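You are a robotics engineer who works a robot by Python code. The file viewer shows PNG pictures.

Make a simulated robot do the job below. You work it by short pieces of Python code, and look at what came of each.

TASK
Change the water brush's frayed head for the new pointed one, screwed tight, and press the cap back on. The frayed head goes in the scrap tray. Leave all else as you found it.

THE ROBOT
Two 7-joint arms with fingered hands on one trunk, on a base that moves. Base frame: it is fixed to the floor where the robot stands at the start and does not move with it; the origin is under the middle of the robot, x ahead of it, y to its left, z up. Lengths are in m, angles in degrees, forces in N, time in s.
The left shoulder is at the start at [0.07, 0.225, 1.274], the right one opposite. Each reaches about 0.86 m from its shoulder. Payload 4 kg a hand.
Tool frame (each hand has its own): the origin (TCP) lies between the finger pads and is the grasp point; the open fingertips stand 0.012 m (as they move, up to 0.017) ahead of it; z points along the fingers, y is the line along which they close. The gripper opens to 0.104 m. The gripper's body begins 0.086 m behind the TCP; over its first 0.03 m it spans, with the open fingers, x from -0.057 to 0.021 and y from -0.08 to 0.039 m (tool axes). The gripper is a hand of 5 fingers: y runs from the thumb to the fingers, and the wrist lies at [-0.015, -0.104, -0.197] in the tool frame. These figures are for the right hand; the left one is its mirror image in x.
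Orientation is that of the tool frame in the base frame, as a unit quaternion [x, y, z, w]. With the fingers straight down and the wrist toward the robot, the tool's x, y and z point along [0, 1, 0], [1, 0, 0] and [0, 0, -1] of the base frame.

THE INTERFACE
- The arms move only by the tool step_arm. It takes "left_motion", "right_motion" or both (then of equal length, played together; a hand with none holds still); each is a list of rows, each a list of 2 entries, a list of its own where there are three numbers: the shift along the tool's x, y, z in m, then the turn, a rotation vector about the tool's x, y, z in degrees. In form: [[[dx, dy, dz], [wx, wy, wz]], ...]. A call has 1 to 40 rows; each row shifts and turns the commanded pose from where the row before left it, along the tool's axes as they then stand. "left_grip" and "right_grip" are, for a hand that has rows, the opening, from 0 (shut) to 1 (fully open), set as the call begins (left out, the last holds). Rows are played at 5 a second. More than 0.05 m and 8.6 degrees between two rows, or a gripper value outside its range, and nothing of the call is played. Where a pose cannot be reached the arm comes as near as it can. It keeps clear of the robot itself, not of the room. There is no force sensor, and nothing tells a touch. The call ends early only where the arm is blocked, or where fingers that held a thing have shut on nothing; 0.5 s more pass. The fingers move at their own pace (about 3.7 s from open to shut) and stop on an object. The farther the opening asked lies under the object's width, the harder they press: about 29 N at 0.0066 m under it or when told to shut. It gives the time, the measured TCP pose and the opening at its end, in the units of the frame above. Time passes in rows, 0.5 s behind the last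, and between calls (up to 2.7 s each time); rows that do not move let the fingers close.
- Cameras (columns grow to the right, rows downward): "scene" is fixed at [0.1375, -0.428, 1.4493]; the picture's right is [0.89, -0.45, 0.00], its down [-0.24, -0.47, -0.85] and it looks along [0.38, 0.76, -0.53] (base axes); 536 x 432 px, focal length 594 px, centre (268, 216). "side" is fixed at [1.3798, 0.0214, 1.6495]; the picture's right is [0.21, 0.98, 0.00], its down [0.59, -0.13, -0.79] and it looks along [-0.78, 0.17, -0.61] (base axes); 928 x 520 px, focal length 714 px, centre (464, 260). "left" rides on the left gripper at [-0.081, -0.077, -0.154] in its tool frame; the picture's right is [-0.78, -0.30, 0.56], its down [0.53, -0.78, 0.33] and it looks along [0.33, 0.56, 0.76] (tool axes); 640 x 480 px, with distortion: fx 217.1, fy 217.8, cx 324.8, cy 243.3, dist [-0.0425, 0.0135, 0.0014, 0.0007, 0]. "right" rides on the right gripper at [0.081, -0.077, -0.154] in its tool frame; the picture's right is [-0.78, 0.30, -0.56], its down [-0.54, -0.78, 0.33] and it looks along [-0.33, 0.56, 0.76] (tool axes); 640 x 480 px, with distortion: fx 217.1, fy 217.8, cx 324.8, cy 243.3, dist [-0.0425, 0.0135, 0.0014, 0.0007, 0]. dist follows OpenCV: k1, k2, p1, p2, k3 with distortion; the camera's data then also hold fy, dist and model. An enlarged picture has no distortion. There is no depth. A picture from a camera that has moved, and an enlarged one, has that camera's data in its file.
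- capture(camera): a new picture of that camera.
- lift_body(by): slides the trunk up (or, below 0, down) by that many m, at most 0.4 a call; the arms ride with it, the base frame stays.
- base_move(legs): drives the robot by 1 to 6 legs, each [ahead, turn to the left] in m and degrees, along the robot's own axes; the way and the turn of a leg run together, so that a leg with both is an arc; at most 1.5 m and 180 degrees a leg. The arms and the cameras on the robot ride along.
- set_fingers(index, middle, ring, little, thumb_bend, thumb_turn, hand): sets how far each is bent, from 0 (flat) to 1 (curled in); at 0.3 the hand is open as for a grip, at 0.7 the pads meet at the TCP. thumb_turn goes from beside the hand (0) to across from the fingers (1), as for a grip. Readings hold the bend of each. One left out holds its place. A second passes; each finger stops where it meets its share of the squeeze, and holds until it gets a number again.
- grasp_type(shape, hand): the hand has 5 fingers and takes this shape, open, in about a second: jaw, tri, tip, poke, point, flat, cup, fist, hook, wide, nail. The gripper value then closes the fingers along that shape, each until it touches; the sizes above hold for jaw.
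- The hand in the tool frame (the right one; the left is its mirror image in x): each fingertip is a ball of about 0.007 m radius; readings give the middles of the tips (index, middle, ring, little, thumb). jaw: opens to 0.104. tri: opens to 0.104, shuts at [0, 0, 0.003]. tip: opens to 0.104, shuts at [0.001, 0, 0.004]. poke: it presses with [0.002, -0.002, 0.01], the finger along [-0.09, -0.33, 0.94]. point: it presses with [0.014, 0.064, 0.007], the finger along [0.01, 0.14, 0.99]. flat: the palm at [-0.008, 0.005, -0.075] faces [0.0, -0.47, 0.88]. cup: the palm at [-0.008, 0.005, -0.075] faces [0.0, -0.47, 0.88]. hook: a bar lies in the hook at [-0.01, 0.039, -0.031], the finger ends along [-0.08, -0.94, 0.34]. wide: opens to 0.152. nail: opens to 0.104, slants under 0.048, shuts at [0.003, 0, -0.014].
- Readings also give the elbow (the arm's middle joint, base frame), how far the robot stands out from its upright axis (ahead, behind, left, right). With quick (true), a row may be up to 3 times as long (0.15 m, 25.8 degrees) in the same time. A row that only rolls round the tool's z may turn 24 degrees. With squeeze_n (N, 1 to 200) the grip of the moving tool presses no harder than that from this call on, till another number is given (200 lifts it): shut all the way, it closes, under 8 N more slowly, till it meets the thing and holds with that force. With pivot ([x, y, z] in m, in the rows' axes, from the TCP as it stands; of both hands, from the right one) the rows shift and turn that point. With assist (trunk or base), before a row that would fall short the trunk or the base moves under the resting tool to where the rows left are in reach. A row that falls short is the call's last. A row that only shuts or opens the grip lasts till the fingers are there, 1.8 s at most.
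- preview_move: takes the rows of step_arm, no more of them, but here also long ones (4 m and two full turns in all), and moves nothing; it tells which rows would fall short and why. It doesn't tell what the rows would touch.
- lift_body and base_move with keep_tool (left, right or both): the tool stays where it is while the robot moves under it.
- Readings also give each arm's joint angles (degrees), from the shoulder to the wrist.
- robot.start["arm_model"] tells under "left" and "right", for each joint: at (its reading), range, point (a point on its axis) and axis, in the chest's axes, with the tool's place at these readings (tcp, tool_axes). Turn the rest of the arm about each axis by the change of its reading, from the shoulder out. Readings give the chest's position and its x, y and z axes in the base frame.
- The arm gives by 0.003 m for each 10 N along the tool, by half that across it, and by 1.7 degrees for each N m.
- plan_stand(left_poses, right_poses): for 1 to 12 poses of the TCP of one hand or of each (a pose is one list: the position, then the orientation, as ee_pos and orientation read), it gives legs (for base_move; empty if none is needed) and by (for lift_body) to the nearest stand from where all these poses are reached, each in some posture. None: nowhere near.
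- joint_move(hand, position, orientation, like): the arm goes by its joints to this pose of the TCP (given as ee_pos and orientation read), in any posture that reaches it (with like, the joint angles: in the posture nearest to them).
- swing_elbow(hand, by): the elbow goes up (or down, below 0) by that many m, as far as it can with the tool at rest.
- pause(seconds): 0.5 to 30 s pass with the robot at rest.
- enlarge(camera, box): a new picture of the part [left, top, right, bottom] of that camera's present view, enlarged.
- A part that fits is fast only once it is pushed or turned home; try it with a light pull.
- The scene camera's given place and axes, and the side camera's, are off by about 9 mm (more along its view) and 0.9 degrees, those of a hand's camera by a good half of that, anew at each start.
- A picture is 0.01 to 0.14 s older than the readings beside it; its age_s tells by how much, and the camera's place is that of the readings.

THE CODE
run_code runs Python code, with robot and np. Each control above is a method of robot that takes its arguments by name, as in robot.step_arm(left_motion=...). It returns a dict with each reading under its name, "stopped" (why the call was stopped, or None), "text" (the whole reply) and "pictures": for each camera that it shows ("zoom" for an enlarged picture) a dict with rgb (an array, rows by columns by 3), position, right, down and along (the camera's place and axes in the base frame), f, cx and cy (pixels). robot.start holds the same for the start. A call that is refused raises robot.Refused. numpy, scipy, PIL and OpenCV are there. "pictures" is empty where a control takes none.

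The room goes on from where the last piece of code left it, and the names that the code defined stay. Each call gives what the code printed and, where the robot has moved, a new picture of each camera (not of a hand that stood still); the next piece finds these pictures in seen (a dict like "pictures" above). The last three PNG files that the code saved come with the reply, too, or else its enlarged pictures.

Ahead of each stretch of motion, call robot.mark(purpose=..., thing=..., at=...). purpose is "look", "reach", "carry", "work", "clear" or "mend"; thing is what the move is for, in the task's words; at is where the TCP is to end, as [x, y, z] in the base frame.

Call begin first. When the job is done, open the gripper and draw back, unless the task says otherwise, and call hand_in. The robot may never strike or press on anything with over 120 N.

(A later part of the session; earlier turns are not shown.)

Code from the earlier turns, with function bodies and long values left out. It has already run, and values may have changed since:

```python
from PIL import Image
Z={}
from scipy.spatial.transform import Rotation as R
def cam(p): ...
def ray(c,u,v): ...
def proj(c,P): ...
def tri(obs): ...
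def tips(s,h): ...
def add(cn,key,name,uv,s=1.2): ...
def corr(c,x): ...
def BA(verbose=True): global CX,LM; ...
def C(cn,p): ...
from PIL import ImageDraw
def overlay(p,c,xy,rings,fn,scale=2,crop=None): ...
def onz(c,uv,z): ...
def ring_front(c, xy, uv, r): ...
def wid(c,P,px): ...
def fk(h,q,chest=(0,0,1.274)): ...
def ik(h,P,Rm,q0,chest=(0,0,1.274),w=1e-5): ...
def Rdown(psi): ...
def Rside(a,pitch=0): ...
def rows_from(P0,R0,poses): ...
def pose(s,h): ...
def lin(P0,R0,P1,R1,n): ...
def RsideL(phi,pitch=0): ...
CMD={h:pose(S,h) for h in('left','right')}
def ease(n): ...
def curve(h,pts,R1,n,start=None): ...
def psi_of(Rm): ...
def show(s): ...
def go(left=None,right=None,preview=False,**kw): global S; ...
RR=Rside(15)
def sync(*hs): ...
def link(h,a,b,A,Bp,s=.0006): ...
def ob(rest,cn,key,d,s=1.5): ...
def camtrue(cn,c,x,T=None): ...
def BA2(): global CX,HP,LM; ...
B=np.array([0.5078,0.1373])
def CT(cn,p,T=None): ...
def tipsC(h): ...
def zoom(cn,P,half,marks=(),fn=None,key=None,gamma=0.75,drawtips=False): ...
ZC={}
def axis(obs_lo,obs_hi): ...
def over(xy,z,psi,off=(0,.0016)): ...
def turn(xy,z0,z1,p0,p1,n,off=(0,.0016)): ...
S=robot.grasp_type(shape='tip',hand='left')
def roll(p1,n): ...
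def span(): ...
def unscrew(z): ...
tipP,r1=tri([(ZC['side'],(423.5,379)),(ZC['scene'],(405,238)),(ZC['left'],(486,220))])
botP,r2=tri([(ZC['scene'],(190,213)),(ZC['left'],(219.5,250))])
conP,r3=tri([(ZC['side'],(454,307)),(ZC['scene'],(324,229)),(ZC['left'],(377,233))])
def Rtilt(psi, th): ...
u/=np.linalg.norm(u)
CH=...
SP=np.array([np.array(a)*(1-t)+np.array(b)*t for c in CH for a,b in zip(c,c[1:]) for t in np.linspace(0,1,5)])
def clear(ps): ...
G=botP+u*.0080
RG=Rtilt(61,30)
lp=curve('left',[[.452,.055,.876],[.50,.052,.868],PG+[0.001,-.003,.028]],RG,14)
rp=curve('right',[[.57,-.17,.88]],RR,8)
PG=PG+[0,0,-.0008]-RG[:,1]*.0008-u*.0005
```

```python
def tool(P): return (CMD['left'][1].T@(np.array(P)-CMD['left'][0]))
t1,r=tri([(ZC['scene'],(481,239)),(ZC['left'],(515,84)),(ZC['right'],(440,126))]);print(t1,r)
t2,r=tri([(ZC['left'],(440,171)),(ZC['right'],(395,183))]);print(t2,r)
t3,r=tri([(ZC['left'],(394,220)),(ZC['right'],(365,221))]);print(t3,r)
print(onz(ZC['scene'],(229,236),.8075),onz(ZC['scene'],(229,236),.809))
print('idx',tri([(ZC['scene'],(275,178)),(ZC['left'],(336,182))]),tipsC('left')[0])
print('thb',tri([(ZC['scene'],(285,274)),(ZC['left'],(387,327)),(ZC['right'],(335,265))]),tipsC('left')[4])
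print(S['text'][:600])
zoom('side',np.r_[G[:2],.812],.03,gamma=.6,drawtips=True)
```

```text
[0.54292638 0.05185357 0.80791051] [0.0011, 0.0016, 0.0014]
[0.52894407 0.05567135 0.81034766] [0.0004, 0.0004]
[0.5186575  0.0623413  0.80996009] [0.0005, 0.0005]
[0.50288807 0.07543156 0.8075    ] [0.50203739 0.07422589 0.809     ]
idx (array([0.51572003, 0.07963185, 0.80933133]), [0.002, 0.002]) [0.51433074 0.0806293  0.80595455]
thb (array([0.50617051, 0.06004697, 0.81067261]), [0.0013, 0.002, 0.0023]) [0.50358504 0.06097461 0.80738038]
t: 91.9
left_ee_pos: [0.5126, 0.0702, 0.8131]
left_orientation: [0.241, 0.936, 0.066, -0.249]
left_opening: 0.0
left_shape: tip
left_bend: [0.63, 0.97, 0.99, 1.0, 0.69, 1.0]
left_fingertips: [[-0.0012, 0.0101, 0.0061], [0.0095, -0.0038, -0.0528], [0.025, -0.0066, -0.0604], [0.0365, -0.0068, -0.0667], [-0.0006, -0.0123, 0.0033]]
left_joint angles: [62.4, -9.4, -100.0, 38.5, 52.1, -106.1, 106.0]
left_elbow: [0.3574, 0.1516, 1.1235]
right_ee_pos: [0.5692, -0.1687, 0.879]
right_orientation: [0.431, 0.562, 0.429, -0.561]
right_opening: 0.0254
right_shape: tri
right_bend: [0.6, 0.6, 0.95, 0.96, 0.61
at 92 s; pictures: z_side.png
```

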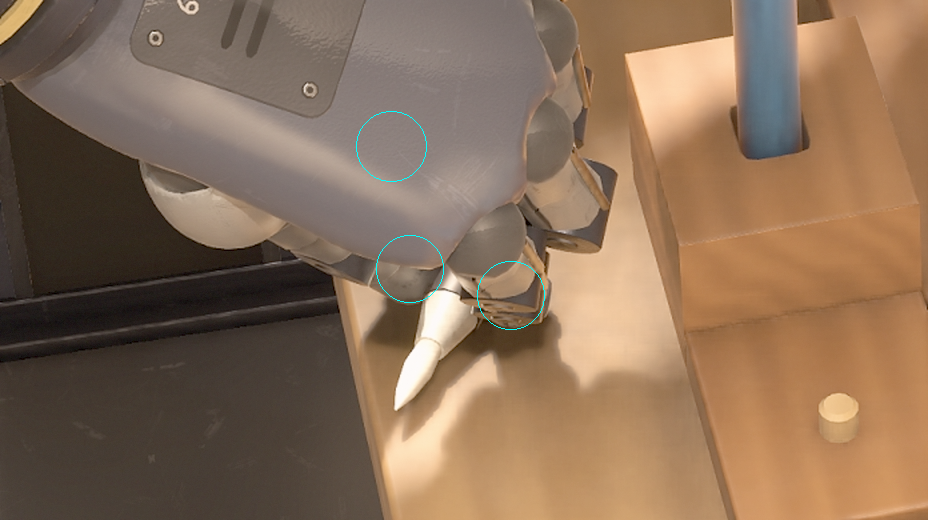

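```python
robot.mark(purpose='mend',thing='new pointed head',at=(PG+[0,0,.014]).tolist())
go([(PG+[0,0,d],RG) for d in(.002,.007,.014)])
print(span())
for cn in('right','scene','left'): zoom(cn,np.r_[G[:2],.822],.03,gamma=.6,drawtips=False)
```

```text
t 92.9 stopped None chest [0.0, 0.0003, 1.274]
left [0.5127 0.0712 0.8256] err mm [ 1.5  0.4 -0.2] rot err [ 0.1 -0.2 -0.2] psi 60.8 open 0.0 q [63.6, -7.4, -99.0, 43.3, 52.5, -108.4, 107.4]
   tips [[-0.0012, 0.0101, 0.0061], [0.0092, -0.0039, -0.0546], [-0.0003, -0.0131, 0.0041]] [0.63, 0.98, 0.99, 1.0, 0.68, 1.0]
right [ 0.5694 -0.1689  0.8789] err mm [-0.6  1.1 -1.1] rot err [-0.3  0.2  0.1] psi 15.1 open 0.0254 q [55.3, 27.1, -121.9, 29.0, -135.1, -77.5, -50.9]
   tips [[0.0093, 0.0182, 0.0043], [-0.0077, 0.0197, 0.0043], [-0.0007, -0.0213, 0.0025]] [0.6, 0.6, 0.95, 0.96, 0.61, 1.0]
0.023303433223454434
at 93 s; pictures: scene, left, side, z_right.png, z_scene.png, z_left.png
```

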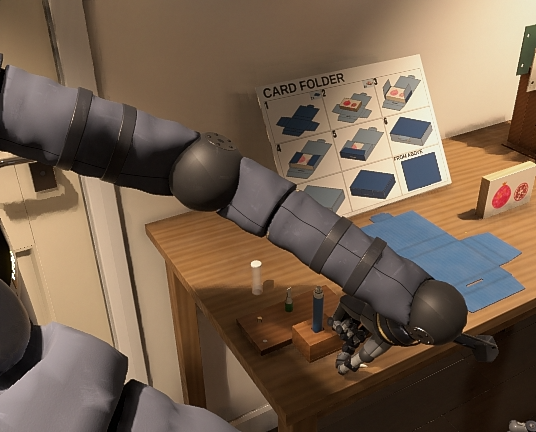

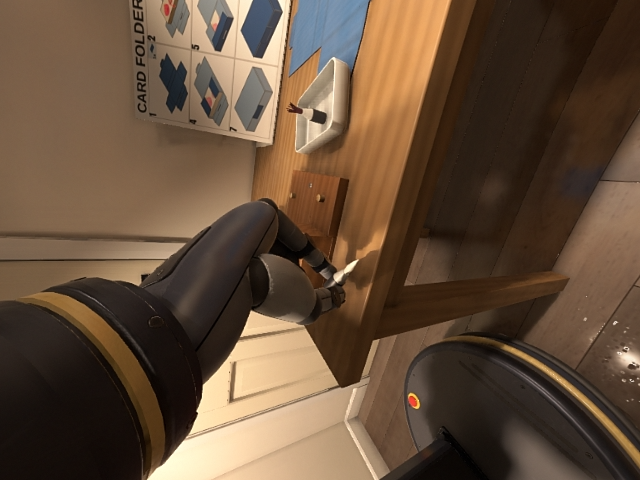

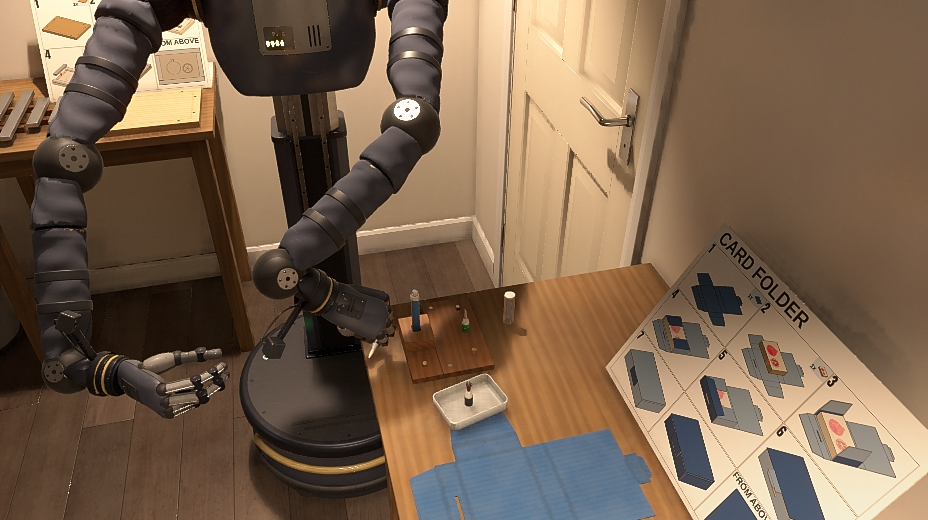

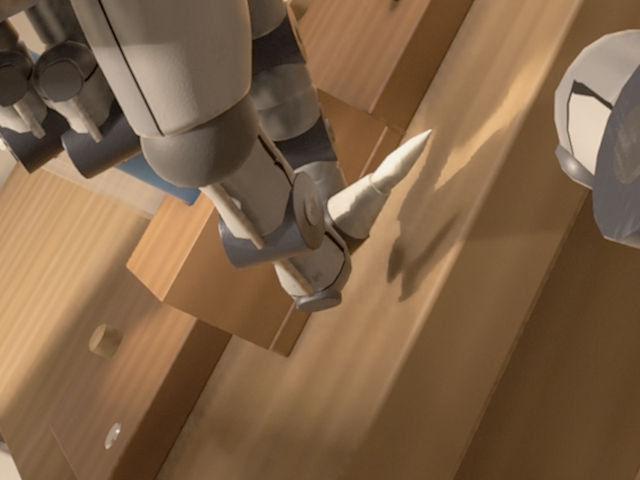

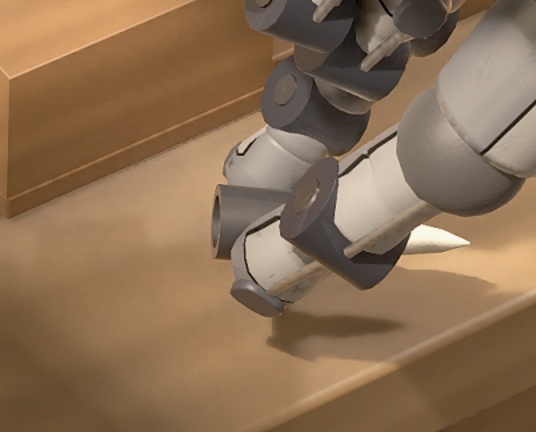

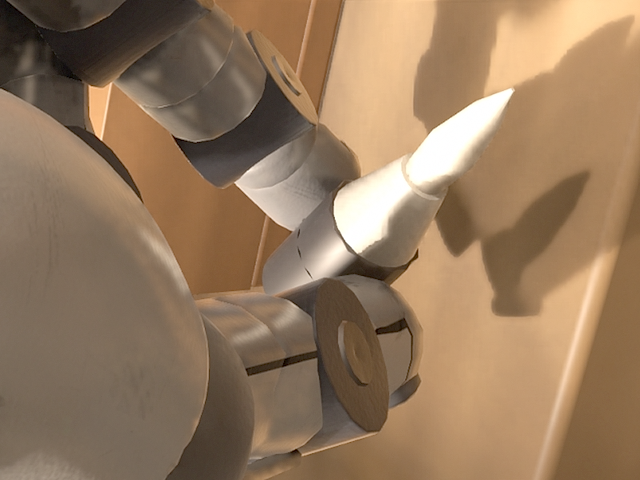

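```python
t1,r=tri([(ZC['scene'],(470,243)),(ZC['left'],(513,88)),(ZC['right'],(432,129))]);print(t1,r)
b1,r=tri([(ZC['scene'],(217,222)),(ZC['left'],(305,290))]);print(b1,r,np.linalg.norm(t1-b1))
HT,HB=tool(t1),tool(b1);ax=(HT-HB)/np.linalg.norm(HT-HB);print('tool',HT,HB,ax)
def upright(psi,ax):
    th=np.degrees(np.arctan2(ax[0],-ax[2]));R0_=Rtilt(psi,th);v=R0_@ax
    w=np.cross(v,[0,0,1.]);return R.from_rotvec(w/ max(np.linalg.norm(w),1e-9)*np.arcsin(np.linalg.norm(w))).as_matrix()@R0_
def held(xy,z,psi):
    Rm=upright(psi,ax);return np.r_[xy,z]-Rm@HB,Rm
T=held(B,.932,75);print(T[0],T[1].round(2))
P=CMD['left'][0]
lp=curve('left',[P+[0,0,.10],[.505,.095,.975],T[0]+[0,0,.03],T[0]],T[1],22)
PR=np.r_[B,.878]-RR[:,2]*.002+[-.0012,-.0008,0]
rp=[CMD['right']]*8+curve('right',[PR-RR[:,2]*.12,PR],RR,16)
print(clear(lp))
def bodies(P,Rm,sg): return [P+Rm@np.array(v) for v in([.081*sg,-.077,-.154],[-.015*sg,-.104,-.197],[-.015*sg,-.05,-.125],[0,0,0])]
print([round(min(np.linalg.norm(a-b) for a in bodies(*l,-1)[:3] for b in bodies(*r_,1)),3) for l,r_ in zip(lp+[lp[-1]]*2,rp)])
go(lp+[held(B,.914,p) for p in range(75,-60,-10)],rp,preview=True)
```

```text
[0.54167744 0.05250649 0.81769918] [0.0008, 0.0009, 0.0012]
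[0.50144882 0.07546311 0.82124091] [0.0003, 0.0003] 0.04645311526173497
tool [-0.03484882 -0.00123882 -0.01072288] [ 0.00703144 -0.00066373  0.00936707] [-0.90155957 -0.01237994 -0.43247783]
[0.50278478 0.1394641  0.94238209] [[-0.42  0.26  0.87]
 [ 0.1   0.97 -0.24]
 [-0.9  -0.01 -0.43]]
[(20, 11), (18, 16), (16, 23), (15, 33), (18, 44), (22, 56), (20, 68), (20, 79), (21, 89), (23, 97), (25, 104), (27, 109), (29, 112), (31, 113), (31, 114), (31, 113), (30, 111), (28, 109), (26, 103), (24, 96), (21, 89), (19, 83)]
[np.float64(0.121), np.float64(0.132), np.float64(0.147), np.float64(0.164), np.float64(0.184), np.float64(0.205), np.float64(0.226), np.float64(0.248), np.float64(0.26), np.float64(0.27), np.float64(0.277), np.float64(0.281), np.float64(0.276), np.float64(0.266), np.float64(0.254), np.float64(0.241), np.float64(0.227), np.float64(0.214), np.float64(0.201), np.float64(0.19), np.float64(0.181), np.float64(0.174), np.float64(0.171), np.float64(0.17)]
every row is in reach
at 93 s; pictures: scene, side
```

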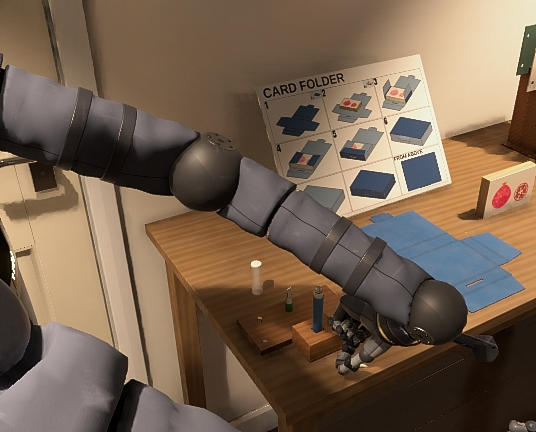

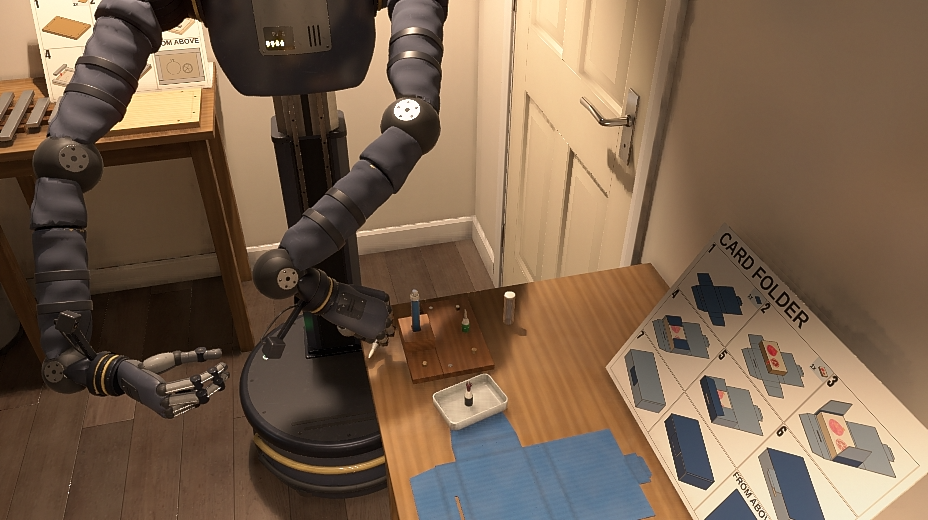

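```python
q=np.array(S['left_joint angles']);Q=[]
for P_,R_ in lp+[held(B,.914,p) for p in range(75,-60,-10)]:
    q,e=ik('left',P_,R_,q);Q.append(q)
Q=np.array(Q);print(Q[::2].round(0));print(np.abs(np.diff(Q[:22],axis=0)).max())
if np.abs(np.diff(Q[:22],axis=0)).max()<14:
    robot.mark(purpose='carry',thing='new pointed head',at=T[0].tolist())
    go(lp,rp,squeeze_n=7)
    print(span())
    for cn in('right','scene','side'): zoom(cn,np.r_[B,.935],.05,gamma=.7,drawtips=False)
```

```text
[[  64.   -5.  -98.   50.   53. -110.  111.]
 [  67.    1.  -96.   63.   52. -112.  120.]
 [  70.    7.  -98.   76.   54. -112.  130.]
 [  73.   12.  -98.   88.   52. -112.  140.]
 [  74.   17.  -98.   99.   48. -112.  150.]
 [  74.   22.  -98.  108.   41. -112.  159.]
 [  73.   26. -101.  115.   32. -112.  167.]
 [  65.   30.  -98.  119.   17. -112.  169.]
 [  48.   32.  -85.  120.   -6. -112.  162.]
 [  45.   34.  -88.  120.  -15. -109.  169.]
 [  35.   34.  -82.  118.  -27. -104.  169.]
 [  28.   32.  -76.  114.  -35.  -99.  169.]
 [  29.   46.  -78.  119.  -33.  -75.  169.]
 [  30.   56.  -76.  117.  -34.  -46.  169.]
 [  29.   60.  -69.  109.  -38.  -14.  169.]
 [  32.   57.  -62.   95.  -38.   18.  164.]
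 [  41.   49.  -63.   78.  -39.   46.  158.]
 [  51.   37.  -67.   56.  -41.   73.  150.]]
13.953434068127603
t 98.1 stopped None chest [-0.0001, 0.0004, 1.2737]
left [0.5031 0.1391 0.9417] err mm [ 0.3 -0.4 -0.7] rot err [-0.1  0.3 -0.1] psi 74.9 open 0.0 q [35.6, 33.6, -83.2, 116.4, -28.6, -103.7, 172.2]
   tips [[0.0002, 0.0118, 0.0068], [0.0093, -0.0035, -0.0542], [-0.0007, -0.0123, 0.0039]] [0.63, 0.97, 0.99, 1.0, 0.69, 1.0]
right [0.5088 0.1343 0.8779] err mm [ 1.7 -0.3 -0.1] rot err [-0.1  0.2  0.1] psi 15.1 open 0.0254 q [53.7, 11.3, -112.2, 56.6, -121.8, -42.0, -81.1]
   tips [[0.0093, 0.0182, 0.0043], [-0.0077, 0.0197, 0.0043], [-0.0007, -0.0213, 0.0025]] [0.6, 0.6, 0.95, 0.96, 0.61, 1.0]
0.024290533135359546
at 98 s; pictures: scene, right, left, side, z_right.png, z_scene.png, z_side.png
```

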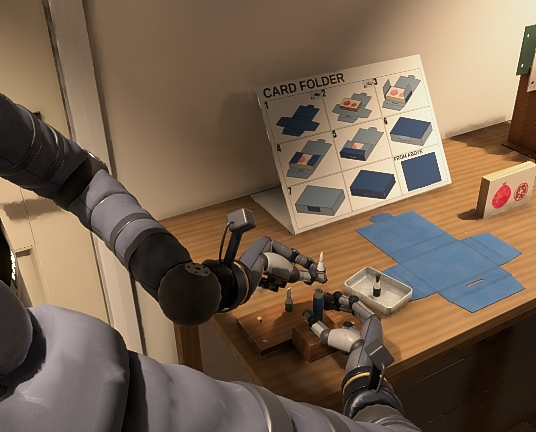

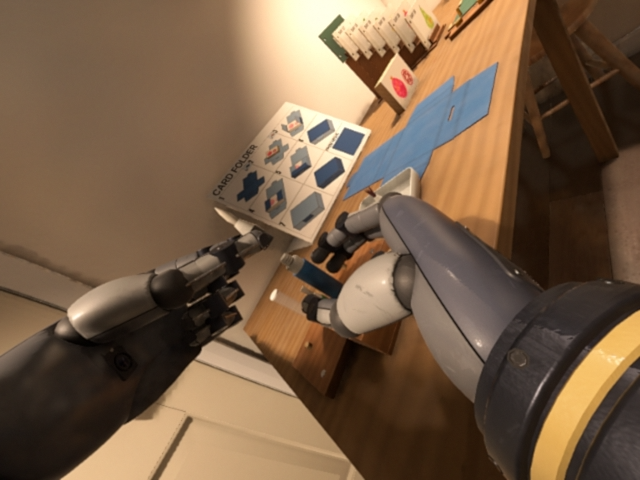

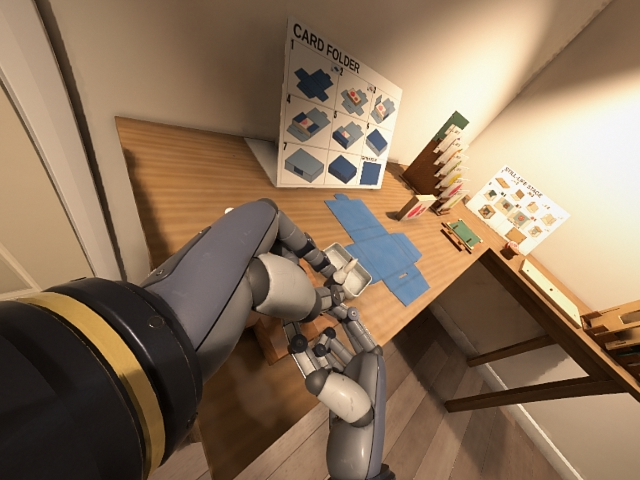

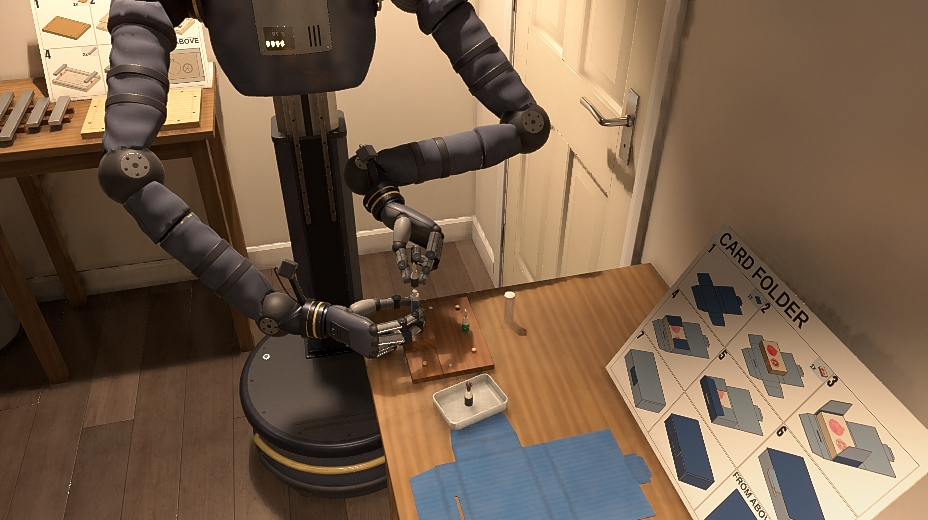

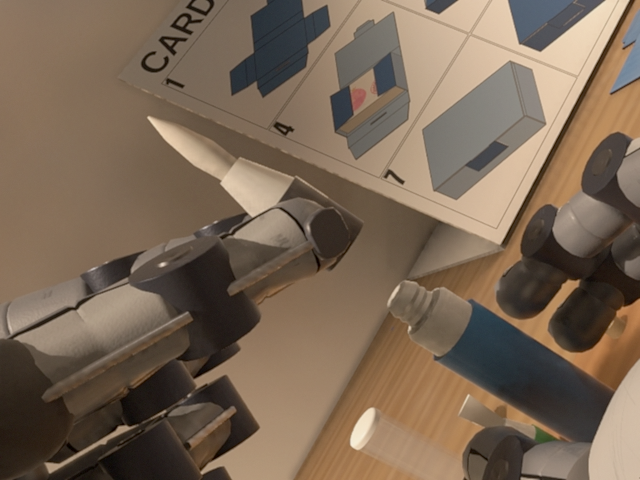

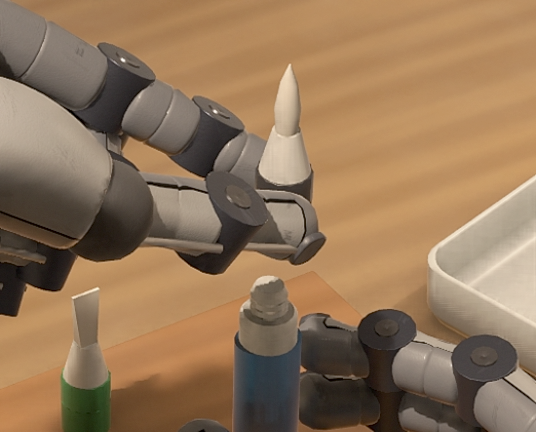

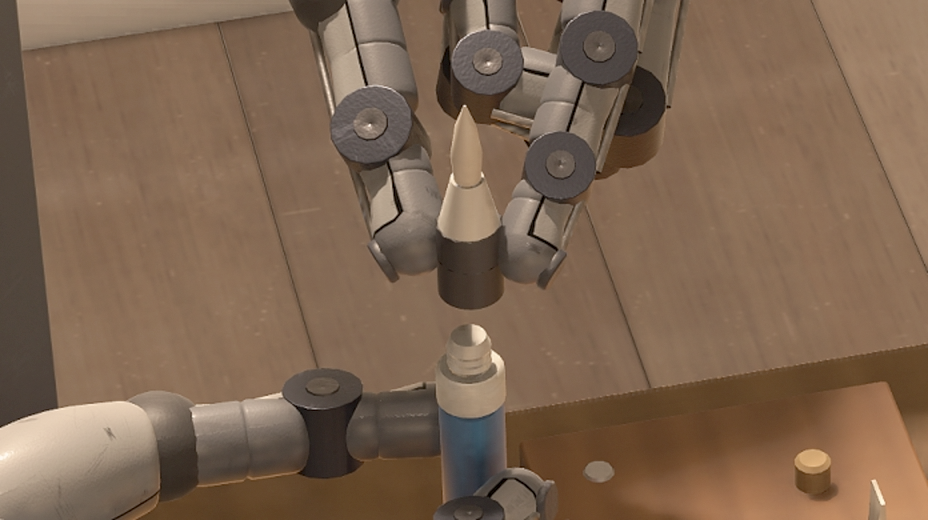

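```python
print('stub',tri([(ZC['scene'],(268,285)),(ZC['side'],(468.5,335)),(ZC['right'],(397,295))]))
print('tip',tri([(ZC['scene'],(290,63)),(ZC['side'],(464.5,105)),(ZC['right'],(148,117))]))
robot.mark(purpose='reach',thing='water brush barrel',at=PR.tolist())
PR=PR+[-.0004,0,0]
go(None,[(PR,RR)]*3,right_grip=0,squeeze_n=20)
robot.mark(purpose='carry',thing='new pointed head',at=CMD['left'][0].tolist())
print(S['left_elbow'])
S=robot.swing_elbow(hand='left',by=-0.07);show(S);print(S['left_elbow'],span())
for cn in('right','scene','side'): zoom(cn,np.r_[B,.94],.045,gamma=.7,drawtips=False)
```

```text
stub (array([0.50685959, 0.13760656, 0.91596718]), [0.0001, 0.0003, 0.0003])
tip (array([0.5112484 , 0.13833904, 0.97691377]), [0.0003, 0.0003, 0.0004])
t 99.9 stopped None chest [-0.0004, 0.0003, 1.2737]
left [0.5029 0.1391 0.9418] err mm [ 0.1 -0.4 -0.6] rot err [-0.1  0.3 -0.1] psi 74.9 open 0.0 q [35.6, 33.6, -83.2, 116.4, -28.6, -103.7, 172.2]
   tips [[0.0002, 0.0118, 0.0068], [0.0093, -0.0035, -0.0542], [-0.0007, -0.0123, 0.0039]] [0.63, 0.97, 0.99, 1.0, 0.69, 1.0]
right [0.5084 0.1339 0.8775] err mm [ 1.7 -0.7 -0.5] rot err [-0.1  0.1  0.1] psi 15.1 open 0.0107 q [53.7, 11.3, -112.3, 56.5, -121.8, -42.2, -81.0]
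   tips [[0.0086, 0.0128, 0.0038], [-0.01, 0.0127, 0.0029], [0.0001, -0.0112, 0.0029]] [0.66, 0.66, 1.0, 1.0, 0.67, 1.0]
[0.2347, 0.3923, 1.0422]
t 101.3 stopped None chest [-0.0002, 0.0004, 1.2733]
left [0.5042 0.1382 0.9416] err mm [ 1.4 -1.3 -0.8] rot err [-0.2  0.1 -0.1] psi 74.9 open 0.001 q [10.0, 24.6, -53.8, 116.4, -45.4, -88.2, 152.1]
   tips [[0.0002, 0.0118, 0.0068], [0.0094, -0.0022, -0.0546], [-0.0001, -0.0119, 0.0035]] [0.63, 0.98, 1.0, 1.0, 0.68, 1.0]
right [0.5085 0.1341 0.8775] err mm [ 1.8 -0.5 -0.5] rot err [-0.1  0.1  0.1] psi 15.1 open 0.0103 q [53.7, 11.3, -112.3, 56.6, -121.8, -42.1, -81.1]
   tips [[0.0088, 0.0117, 0.0042], [-0.01, 0.0127, 0.0029], [0.0001, -0.0112, 0.0029]] [0.66, 0.66, 1.0, 1.0, 0.67, 1.0]
[0.1332, 0.3491, 0.9762] 0.023930524440554993
at 101 s; pictures: scene, right, side, z_right.png, z_scene.png, z_side.png
```

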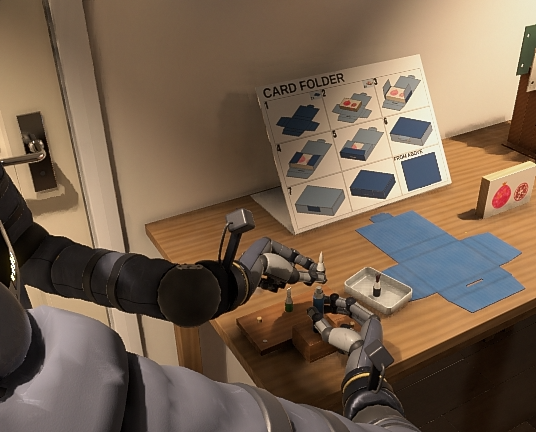

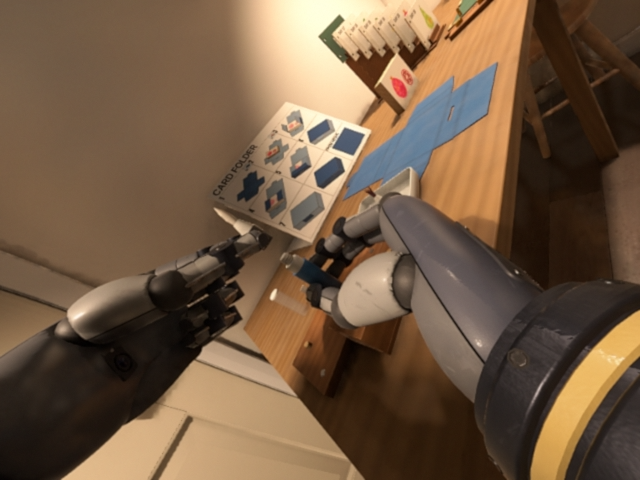

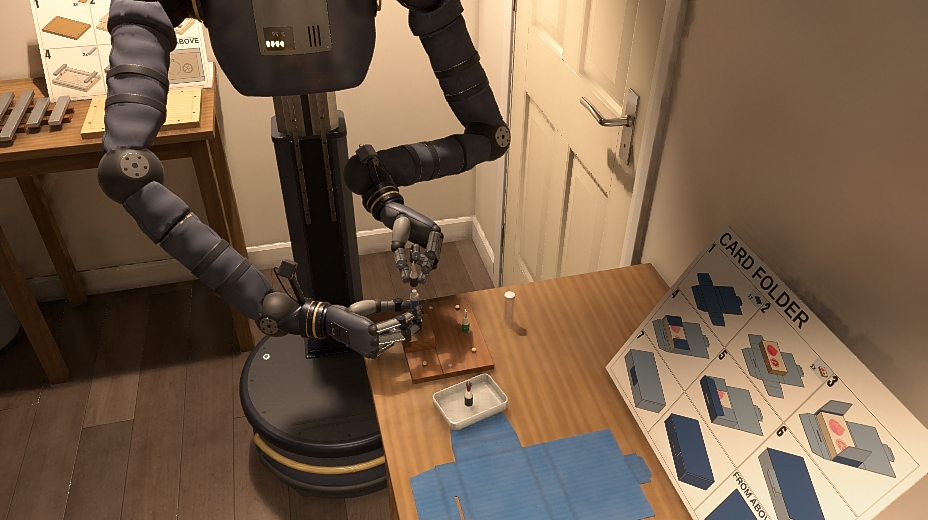

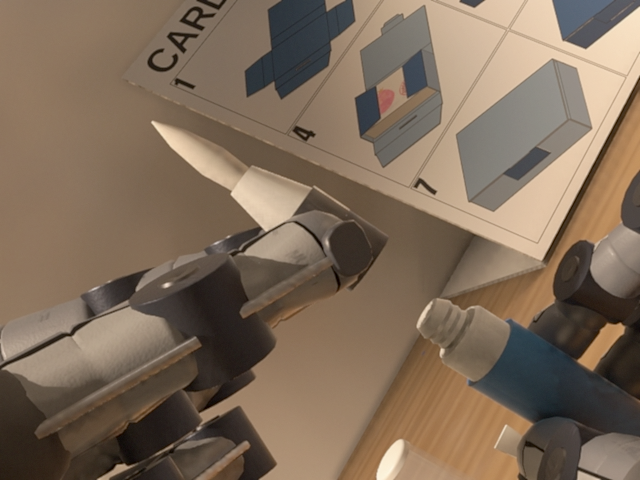

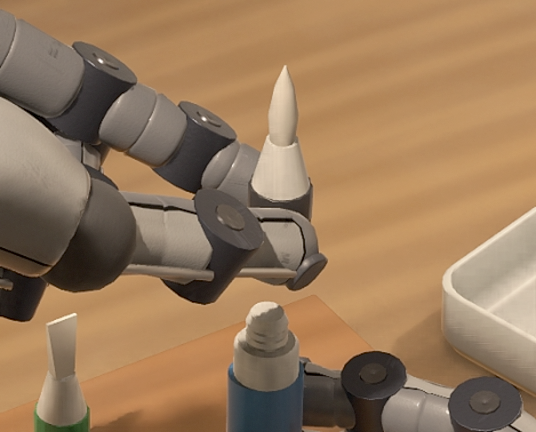

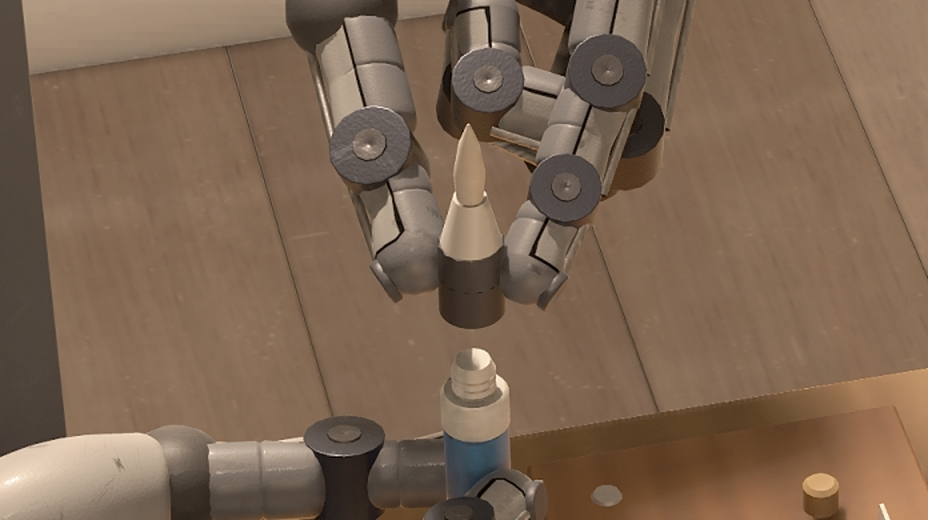

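```python
def T3(sc,si,ri): 
    P,r=tri([(ZC[k],uv) for k,uv in(('scene',sc),('side',si),('right',ri)) if uv]);print(P.round(4),r);return P
ht=T3((286,65),(469,123),(152,121));hc=T3((283,139),(470,198),(241,179.5));hk=T3((280.5,184),(471,242),None)
st=T3((266,312),(473,360),(426,314));nb=T3((266,372),(476,421),(489,351))
d=(ht-hk)/np.linalg.norm(ht-hk);print('head dir',np.degrees(d[:2]),np.degrees(((ht-hc)/np.linalg.norm(ht-hc))[:2]),'barrel',np.degrees(((st-nb)/np.linalg.norm(st-nb))[:2]))
hb=ht-d*.0458;print(hb)
def draw(cn,circles,fn,box=None,sc=2):
    c=ZC[cn];im=Image.fromarray(Z[cn]['rgb']).point(lambda v:255*(v/255)**.6);im=im.resize((im.width*sc,im.height*sc),Image.LANCZOS);dr=ImageDraw.Draw(im)
    for ctr,n,rad in circles:
        a=np.cross(n,[0,1,0]);a/=np.linalg.norm(a);b=np.cross(n,a)
        dr.line([tuple(proj(c,ctr+rad*(a*np.cos(t)+b*np.sin(t)))*sc) for t in np.linspace(0,2*np.pi,40)],fill=(0,255,0))
    if box: im=im.crop([v*sc for v in box])
    im.save(fn)
up_=np.array([0,0,1.])
cir=[(hb,d,.0063),(hb+d*.017,d,.0063),(hb+d*.0278,d,.0033),(st,up_,.0035),(nb,up_,.0068),(nb+(st-nb)*.53,up_,.0068)]
draw('right',cir,'a.png',(130,100,560,420));draw('side',cir,'b.png',(380,100,570,470));draw('scene',cir,'c.png',(200,50,360,420))
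```

```text
[0.5102 0.1378 0.9773] [0.0002, 0.0001, 0.0002]
[0.5099 0.1374 0.9592] [0.0001, 0.0004, 0.0004]
[0.5098 0.1372 0.9479] [0.0001, 0.0001]
[0.5067 0.1369 0.9163] [0.0002, 0.0007, 0.0008]
[0.5071 0.1368 0.9006] [0.0005, 0.0007, 0.0011]
head dir [0.79821138 1.07320321] [1.05047311 1.36291089] barrel [-1.1653319   0.40653584]
[0.50956315 0.13692694 0.93146835]
at 101 s; pictures: a.png, b.png, c.png
```

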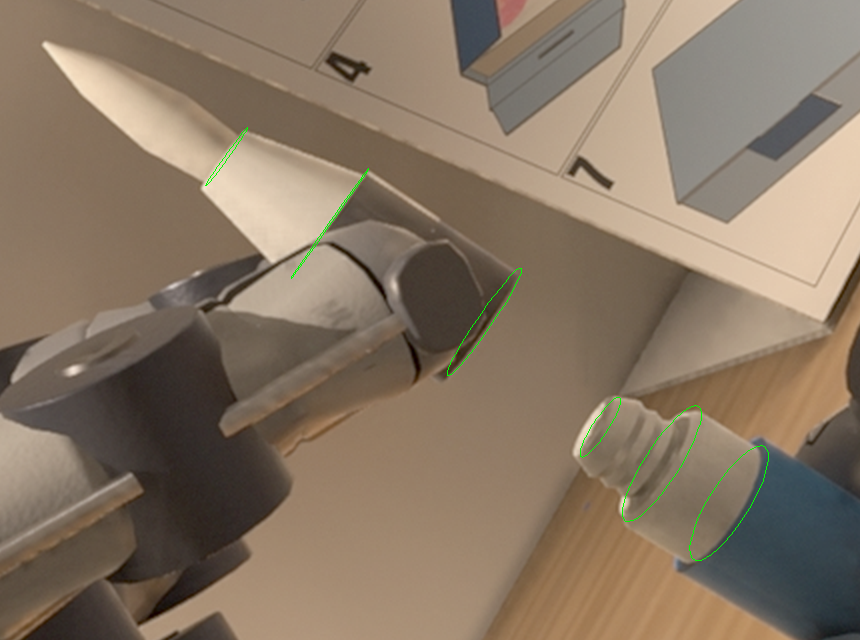

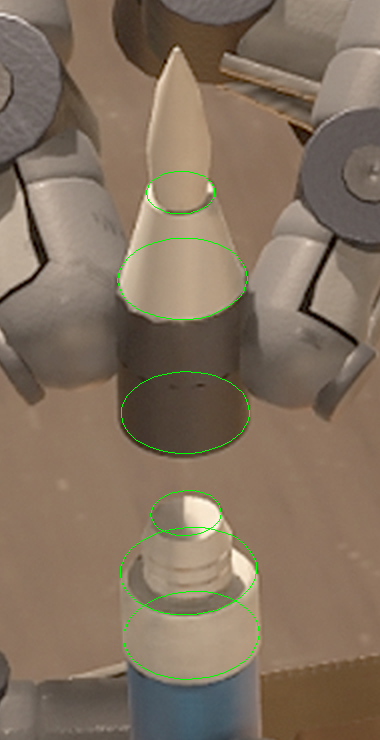

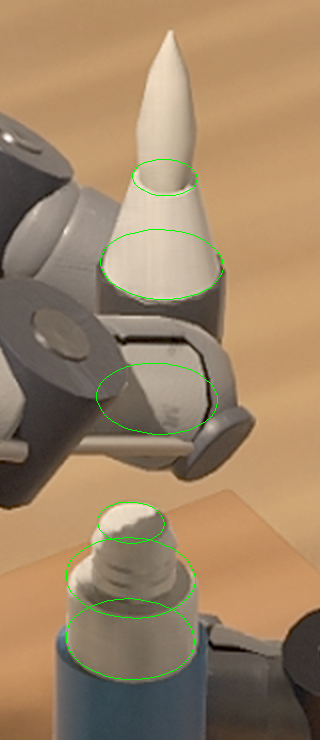

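```python
hb=hb-[0,0,.0003]
HB=tool(hb);ax=CMD['left'][1].T@d
ST=np.array([.5067,.1369])
T=held(ST,.9178,75)
robot.mark(purpose='carry',thing='new pointed head',at=held(ST,.913,75)[0].tolist())
go(curve('left',[T[0]+[0,0,.008],T[0]],T[1],5))
for cn in('right','scene','side'): zoom(cn,np.r_[B,.93],.036,gamma=.6,drawtips=False)
```

```text
t 102.8 stopped None chest [-0.0006, 0.0004, 1.2733]
left [0.4999 0.1386 0.9281] err mm [ 0.1 -0.6 -0.9] rot err [ 0.1  0.3 -0.1] psi 74.9 open 0.0004 q [9.1, 24.6, -55.0, 114.0, -48.1, -87.1, 154.0]
   tips [[-0.0009, 0.0109, 0.0063], [0.0094, -0.0031, -0.0544], [-0.0001, -0.0119, 0.0035]] [0.63, 0.98, 0.99, 1.0, 0.68, 1.0]
right [0.5082 0.1341 0.8777] err mm [ 1.5 -0.5 -0.3] rot err [-0.1  0.1  0.1] psi 15.1 open 0.0094 q [53.7, 11.4, -112.2, 56.6, -121.8, -42.1, -81.1]
   tips [[0.0088, 0.0117, 0.0042], [-0.01, 0.0127, 0.0029], [0.0001, -0.0112, 0.0029]] [0.66, 0.66, 1.0, 1.0, 0.67, 1.0]
at 103 s; pictures: scene, left, side, z_right.png, z_scene.png, z_side.png
```

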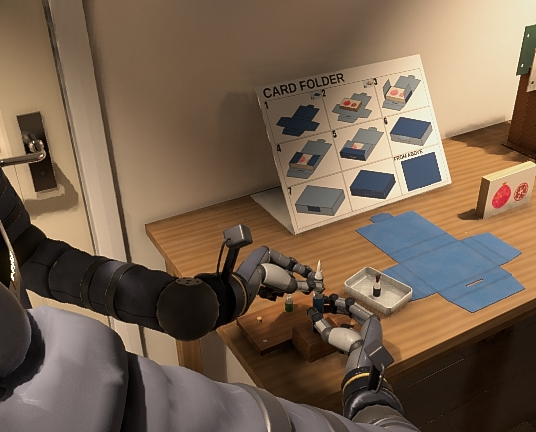

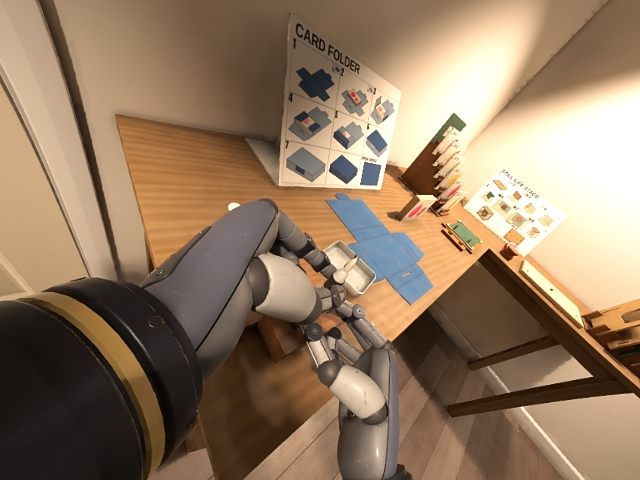

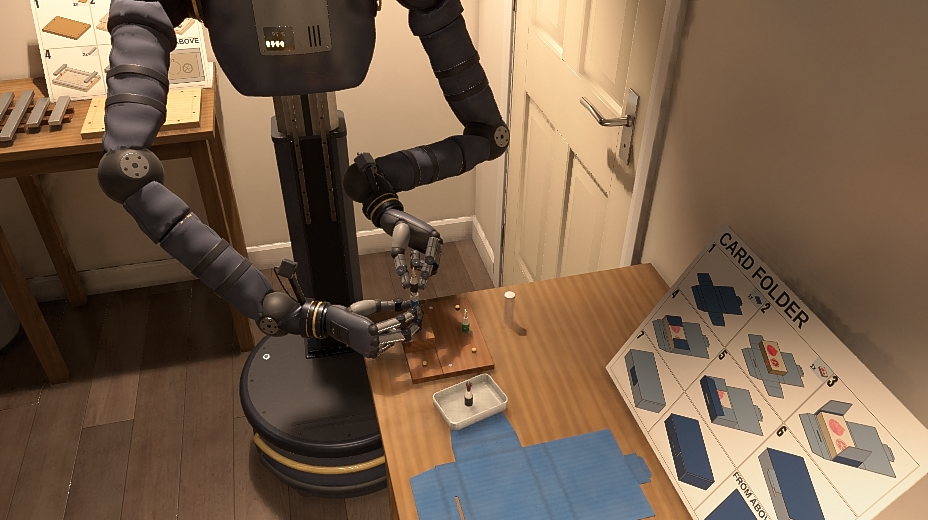

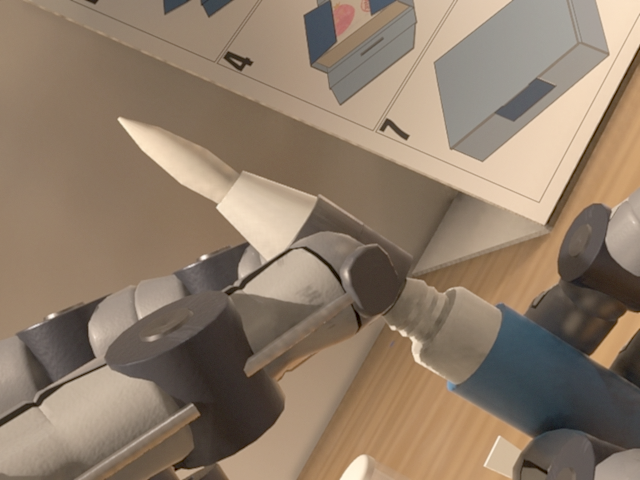

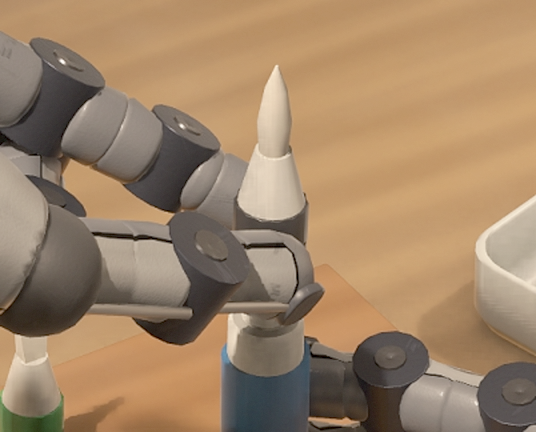

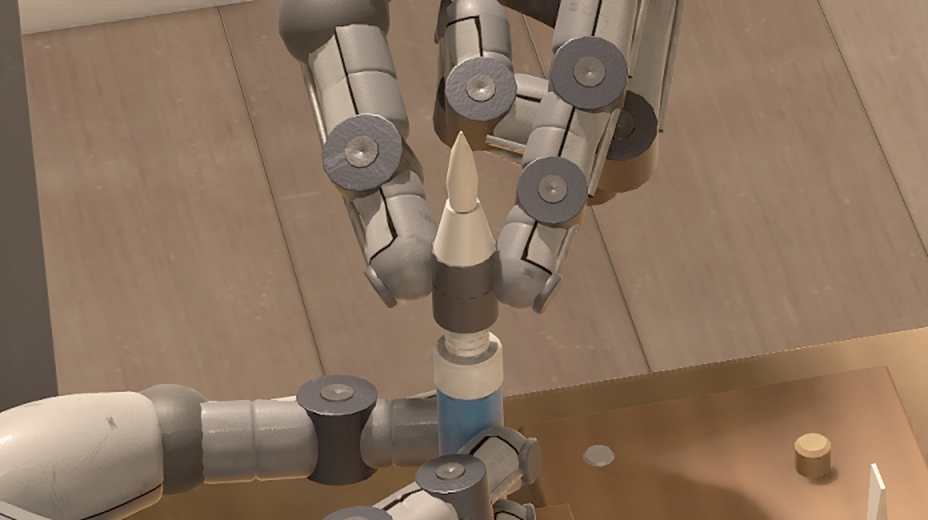

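```python
ht=T3((277,65),(461,131),(118,118));hc=T3((274,150),(463,205),(230,188));hk=T3((271,201),(464,248),None);nb=T3((266,355),(470,378),None)
d=(ht-hk)/np.linalg.norm(ht-hk);print(np.degrees(d[:2]),ht-d*.046)
e=(ht-d*.046)[:2]-ST;print('offset',e)
S1=ST-0.7*e
if np.linalg.norm(e)<.001:
    go([held(S1,z,75) for z in(.9168,.9156,.9144,.9133,.9127)])
for cn in('right','scene','side'): zoom(cn,np.r_[B,.93],.036,gamma=.6,drawtips=False)
```

```text
[0.5073 0.1377 0.9636] [0.0002, 0.0002, 0.0003]
[0.5072 0.1375 0.9455] [0.0001, 0.0004, 0.0005]
[0.5071 0.1374 0.9342] [0.0001, 0.0001]
[0.5066 0.1372 0.8998] [0.0002, 0.0002]
[0.43762693 0.63098811] [0.50694133 0.13719851 0.91763619]
offset [0.00024133 0.00029851]
t 104.2 stopped None chest [-0.0003, -0.0006, 1.2742]
left [0.5009 0.138  0.9227] err mm [ 1.3 -1.  -1.2] rot err [-0.  -0.1 -0.2] psi 74.8 open 0.0006 q [8.8, 24.4, -55.0, 113.1, -48.6, -86.4, 154.9]
   tips [[-0.0009, 0.0109, 0.0063], [0.0094, -0.0031, -0.0544], [-0.0006, -0.0122, 0.0025]] [0.63, 0.98, 0.99, 1.0, 0.68, 1.0]
right [0.5084 0.1337 0.8777] err mm [ 1.7 -0.9 -0.3] rot err [-0.   0.2  0.1] psi 15.1 open 0.0094 q [53.7, 11.4, -112.3, 56.6, -121.8, -42.1, -81.0]
   tips [[0.0088, 0.0117, 0.0042], [-0.01, 0.0127, 0.0029], [0.0001, -0.0112, 0.0029]] [0.66, 0.66, 1.0, 1.0, 0.67, 1.0]
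at 104 s; pictures: scene, left, side, z_right.png, z_scene.png, z_side.png
```

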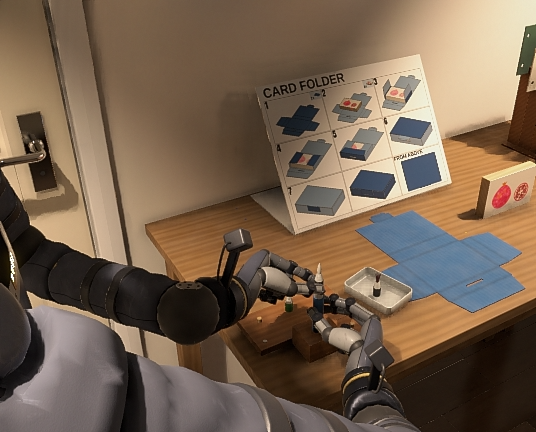

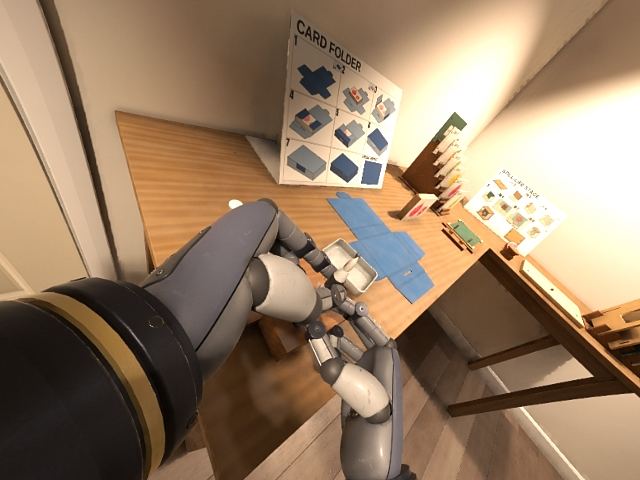

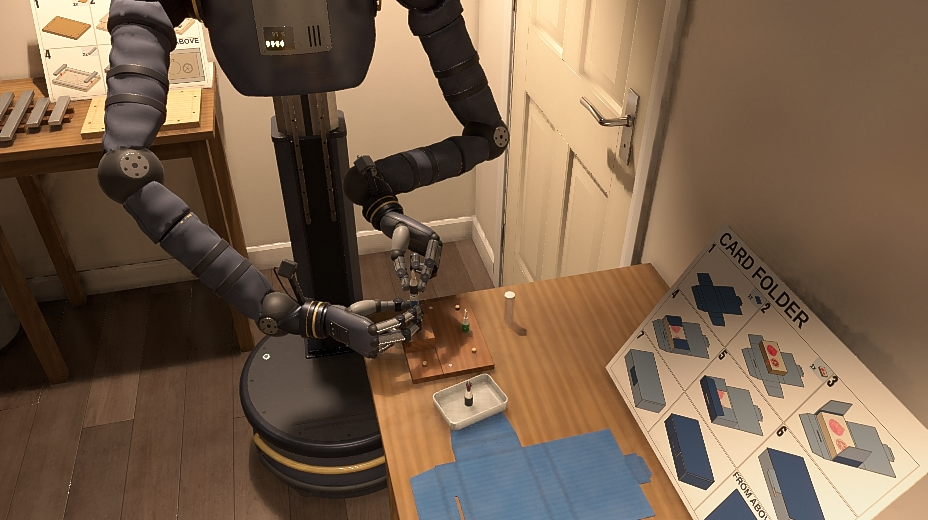

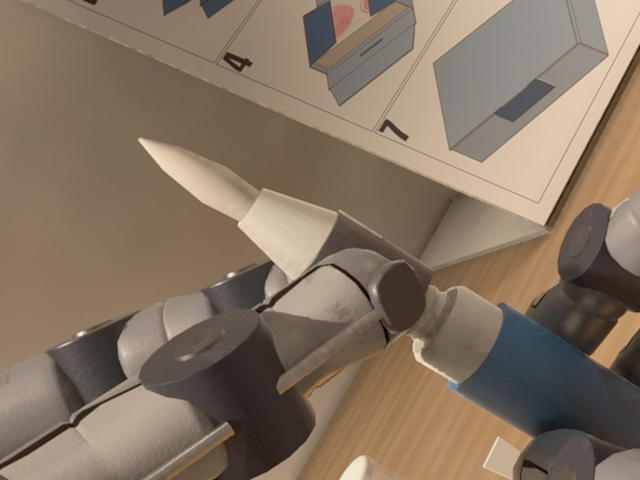

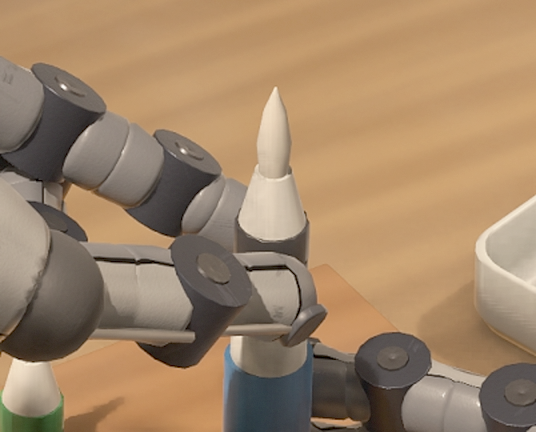

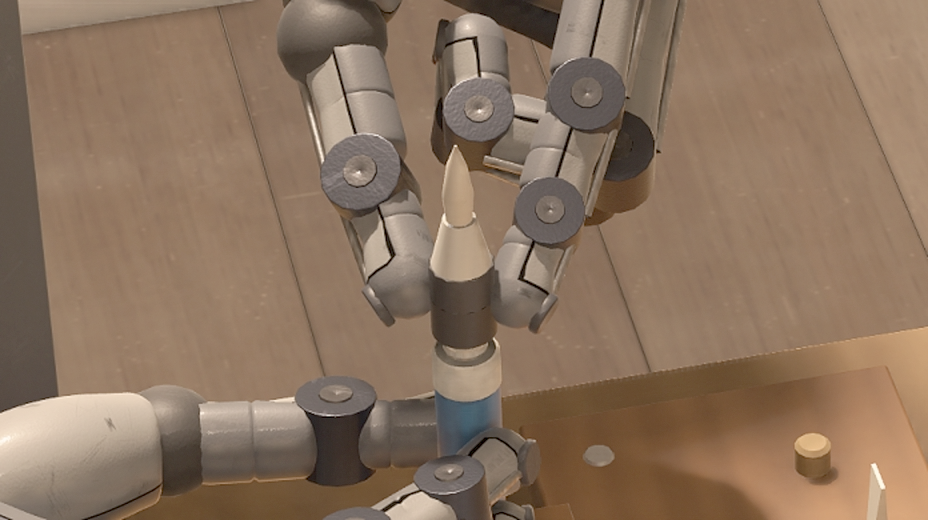

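```python
ht=T3((275,86),(456,145),(138,138))
S2=np.array([.5067,.1366])
ps=[held(S2,.9127-.0005*t,75-80*t) for t in ease(16)]
q=np.array(S['left_joint angles']);Q=[q]
for P_,R_ in ps:
    q,e=ik('left',P_,R_,q);Q.append(q)
Q=np.array(Q);print(Q[::2].round(0),np.abs(np.diff(Q,axis=0)).max())
low=[(P_+SP[:,:3]@R_.T)[:,2].__sub__(SP[:,3]).min() for P_,R_ in ps];print(min(low),clear(ps)[::5])
if np.abs(np.diff(Q,axis=0)).max()<14 and go(ps,preview=True):
    robot.mark(purpose='work',thing='new pointed head',at=ps[-1][0].tolist())
    go(ps);print(span())
    for cn in('right','scene','side'): zoom(cn,np.r_[B,.93],.036,gamma=.6,drawtips=False)
```

```text
[0.5064 0.1368 0.9599] [0.0003, 0.0004, 0.0005]
[[  9.  24. -55. 113. -49. -86. 155.]
 [  9.  30. -55. 116. -45. -80. 155.]
 [  9.  37. -56. 118. -41. -70. 155.]
 [ 11.  45. -56. 119. -37. -57. 157.]
 [ 14.  52. -57. 117. -34. -40. 158.]
 [ 18.  57. -58. 112. -33. -22. 159.]
 [ 22.  58. -59. 106. -32.  -6. 159.]
 [ 27.  58. -60. 100. -33.   8. 159.]
 [ 30.  57. -61.  95. -33.  18. 158.]] 8.865737368714306
0.892417175786233 [(7, 67), (6, 68), (6, 73), (6, 71)]
every row is in reach
t 107.8 stopped None chest [0.0019, -0.0, 1.2737]
left [0.5091 0.1424 0.9219] err mm [ 1.3 -1.4 -1.5] rot err [-0.1  0.3 -0. ] psi -5.0 open 0.0 q [35.7, 57.9, -68.7, 94.6, -21.2, 16.6, 148.5]
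   tips [[-0.001, 0.0097, 0.0059], [0.0083, -0.0029, -0.0541], [-0.0001, -0.0117, 0.0041]] [0.63, 0.97, 0.99, 1.0, 0.68, 1.0]
right [0.5089 0.1337 0.8778] err mm [ 2.2 -0.9 -0.2] rot err [ 0.   0.2 -0. ] psi 15.0 open 0.0091 q [53.7, 11.3, -112.3, 56.5, -121.8, -42.1, -81.0]
   tips [[0.0085, 0.0119, 0.0044], [-0.0091, 0.0118, 0.003], [-0.0009, -0.0118, 0.0028]] [0.66, 0.66, 1.0, 1.0, 0.67, 1.0]
0.02149441787999852
at 108 s; pictures: scene, left, side, z_right.png, z_scene.png, z_side.png
```

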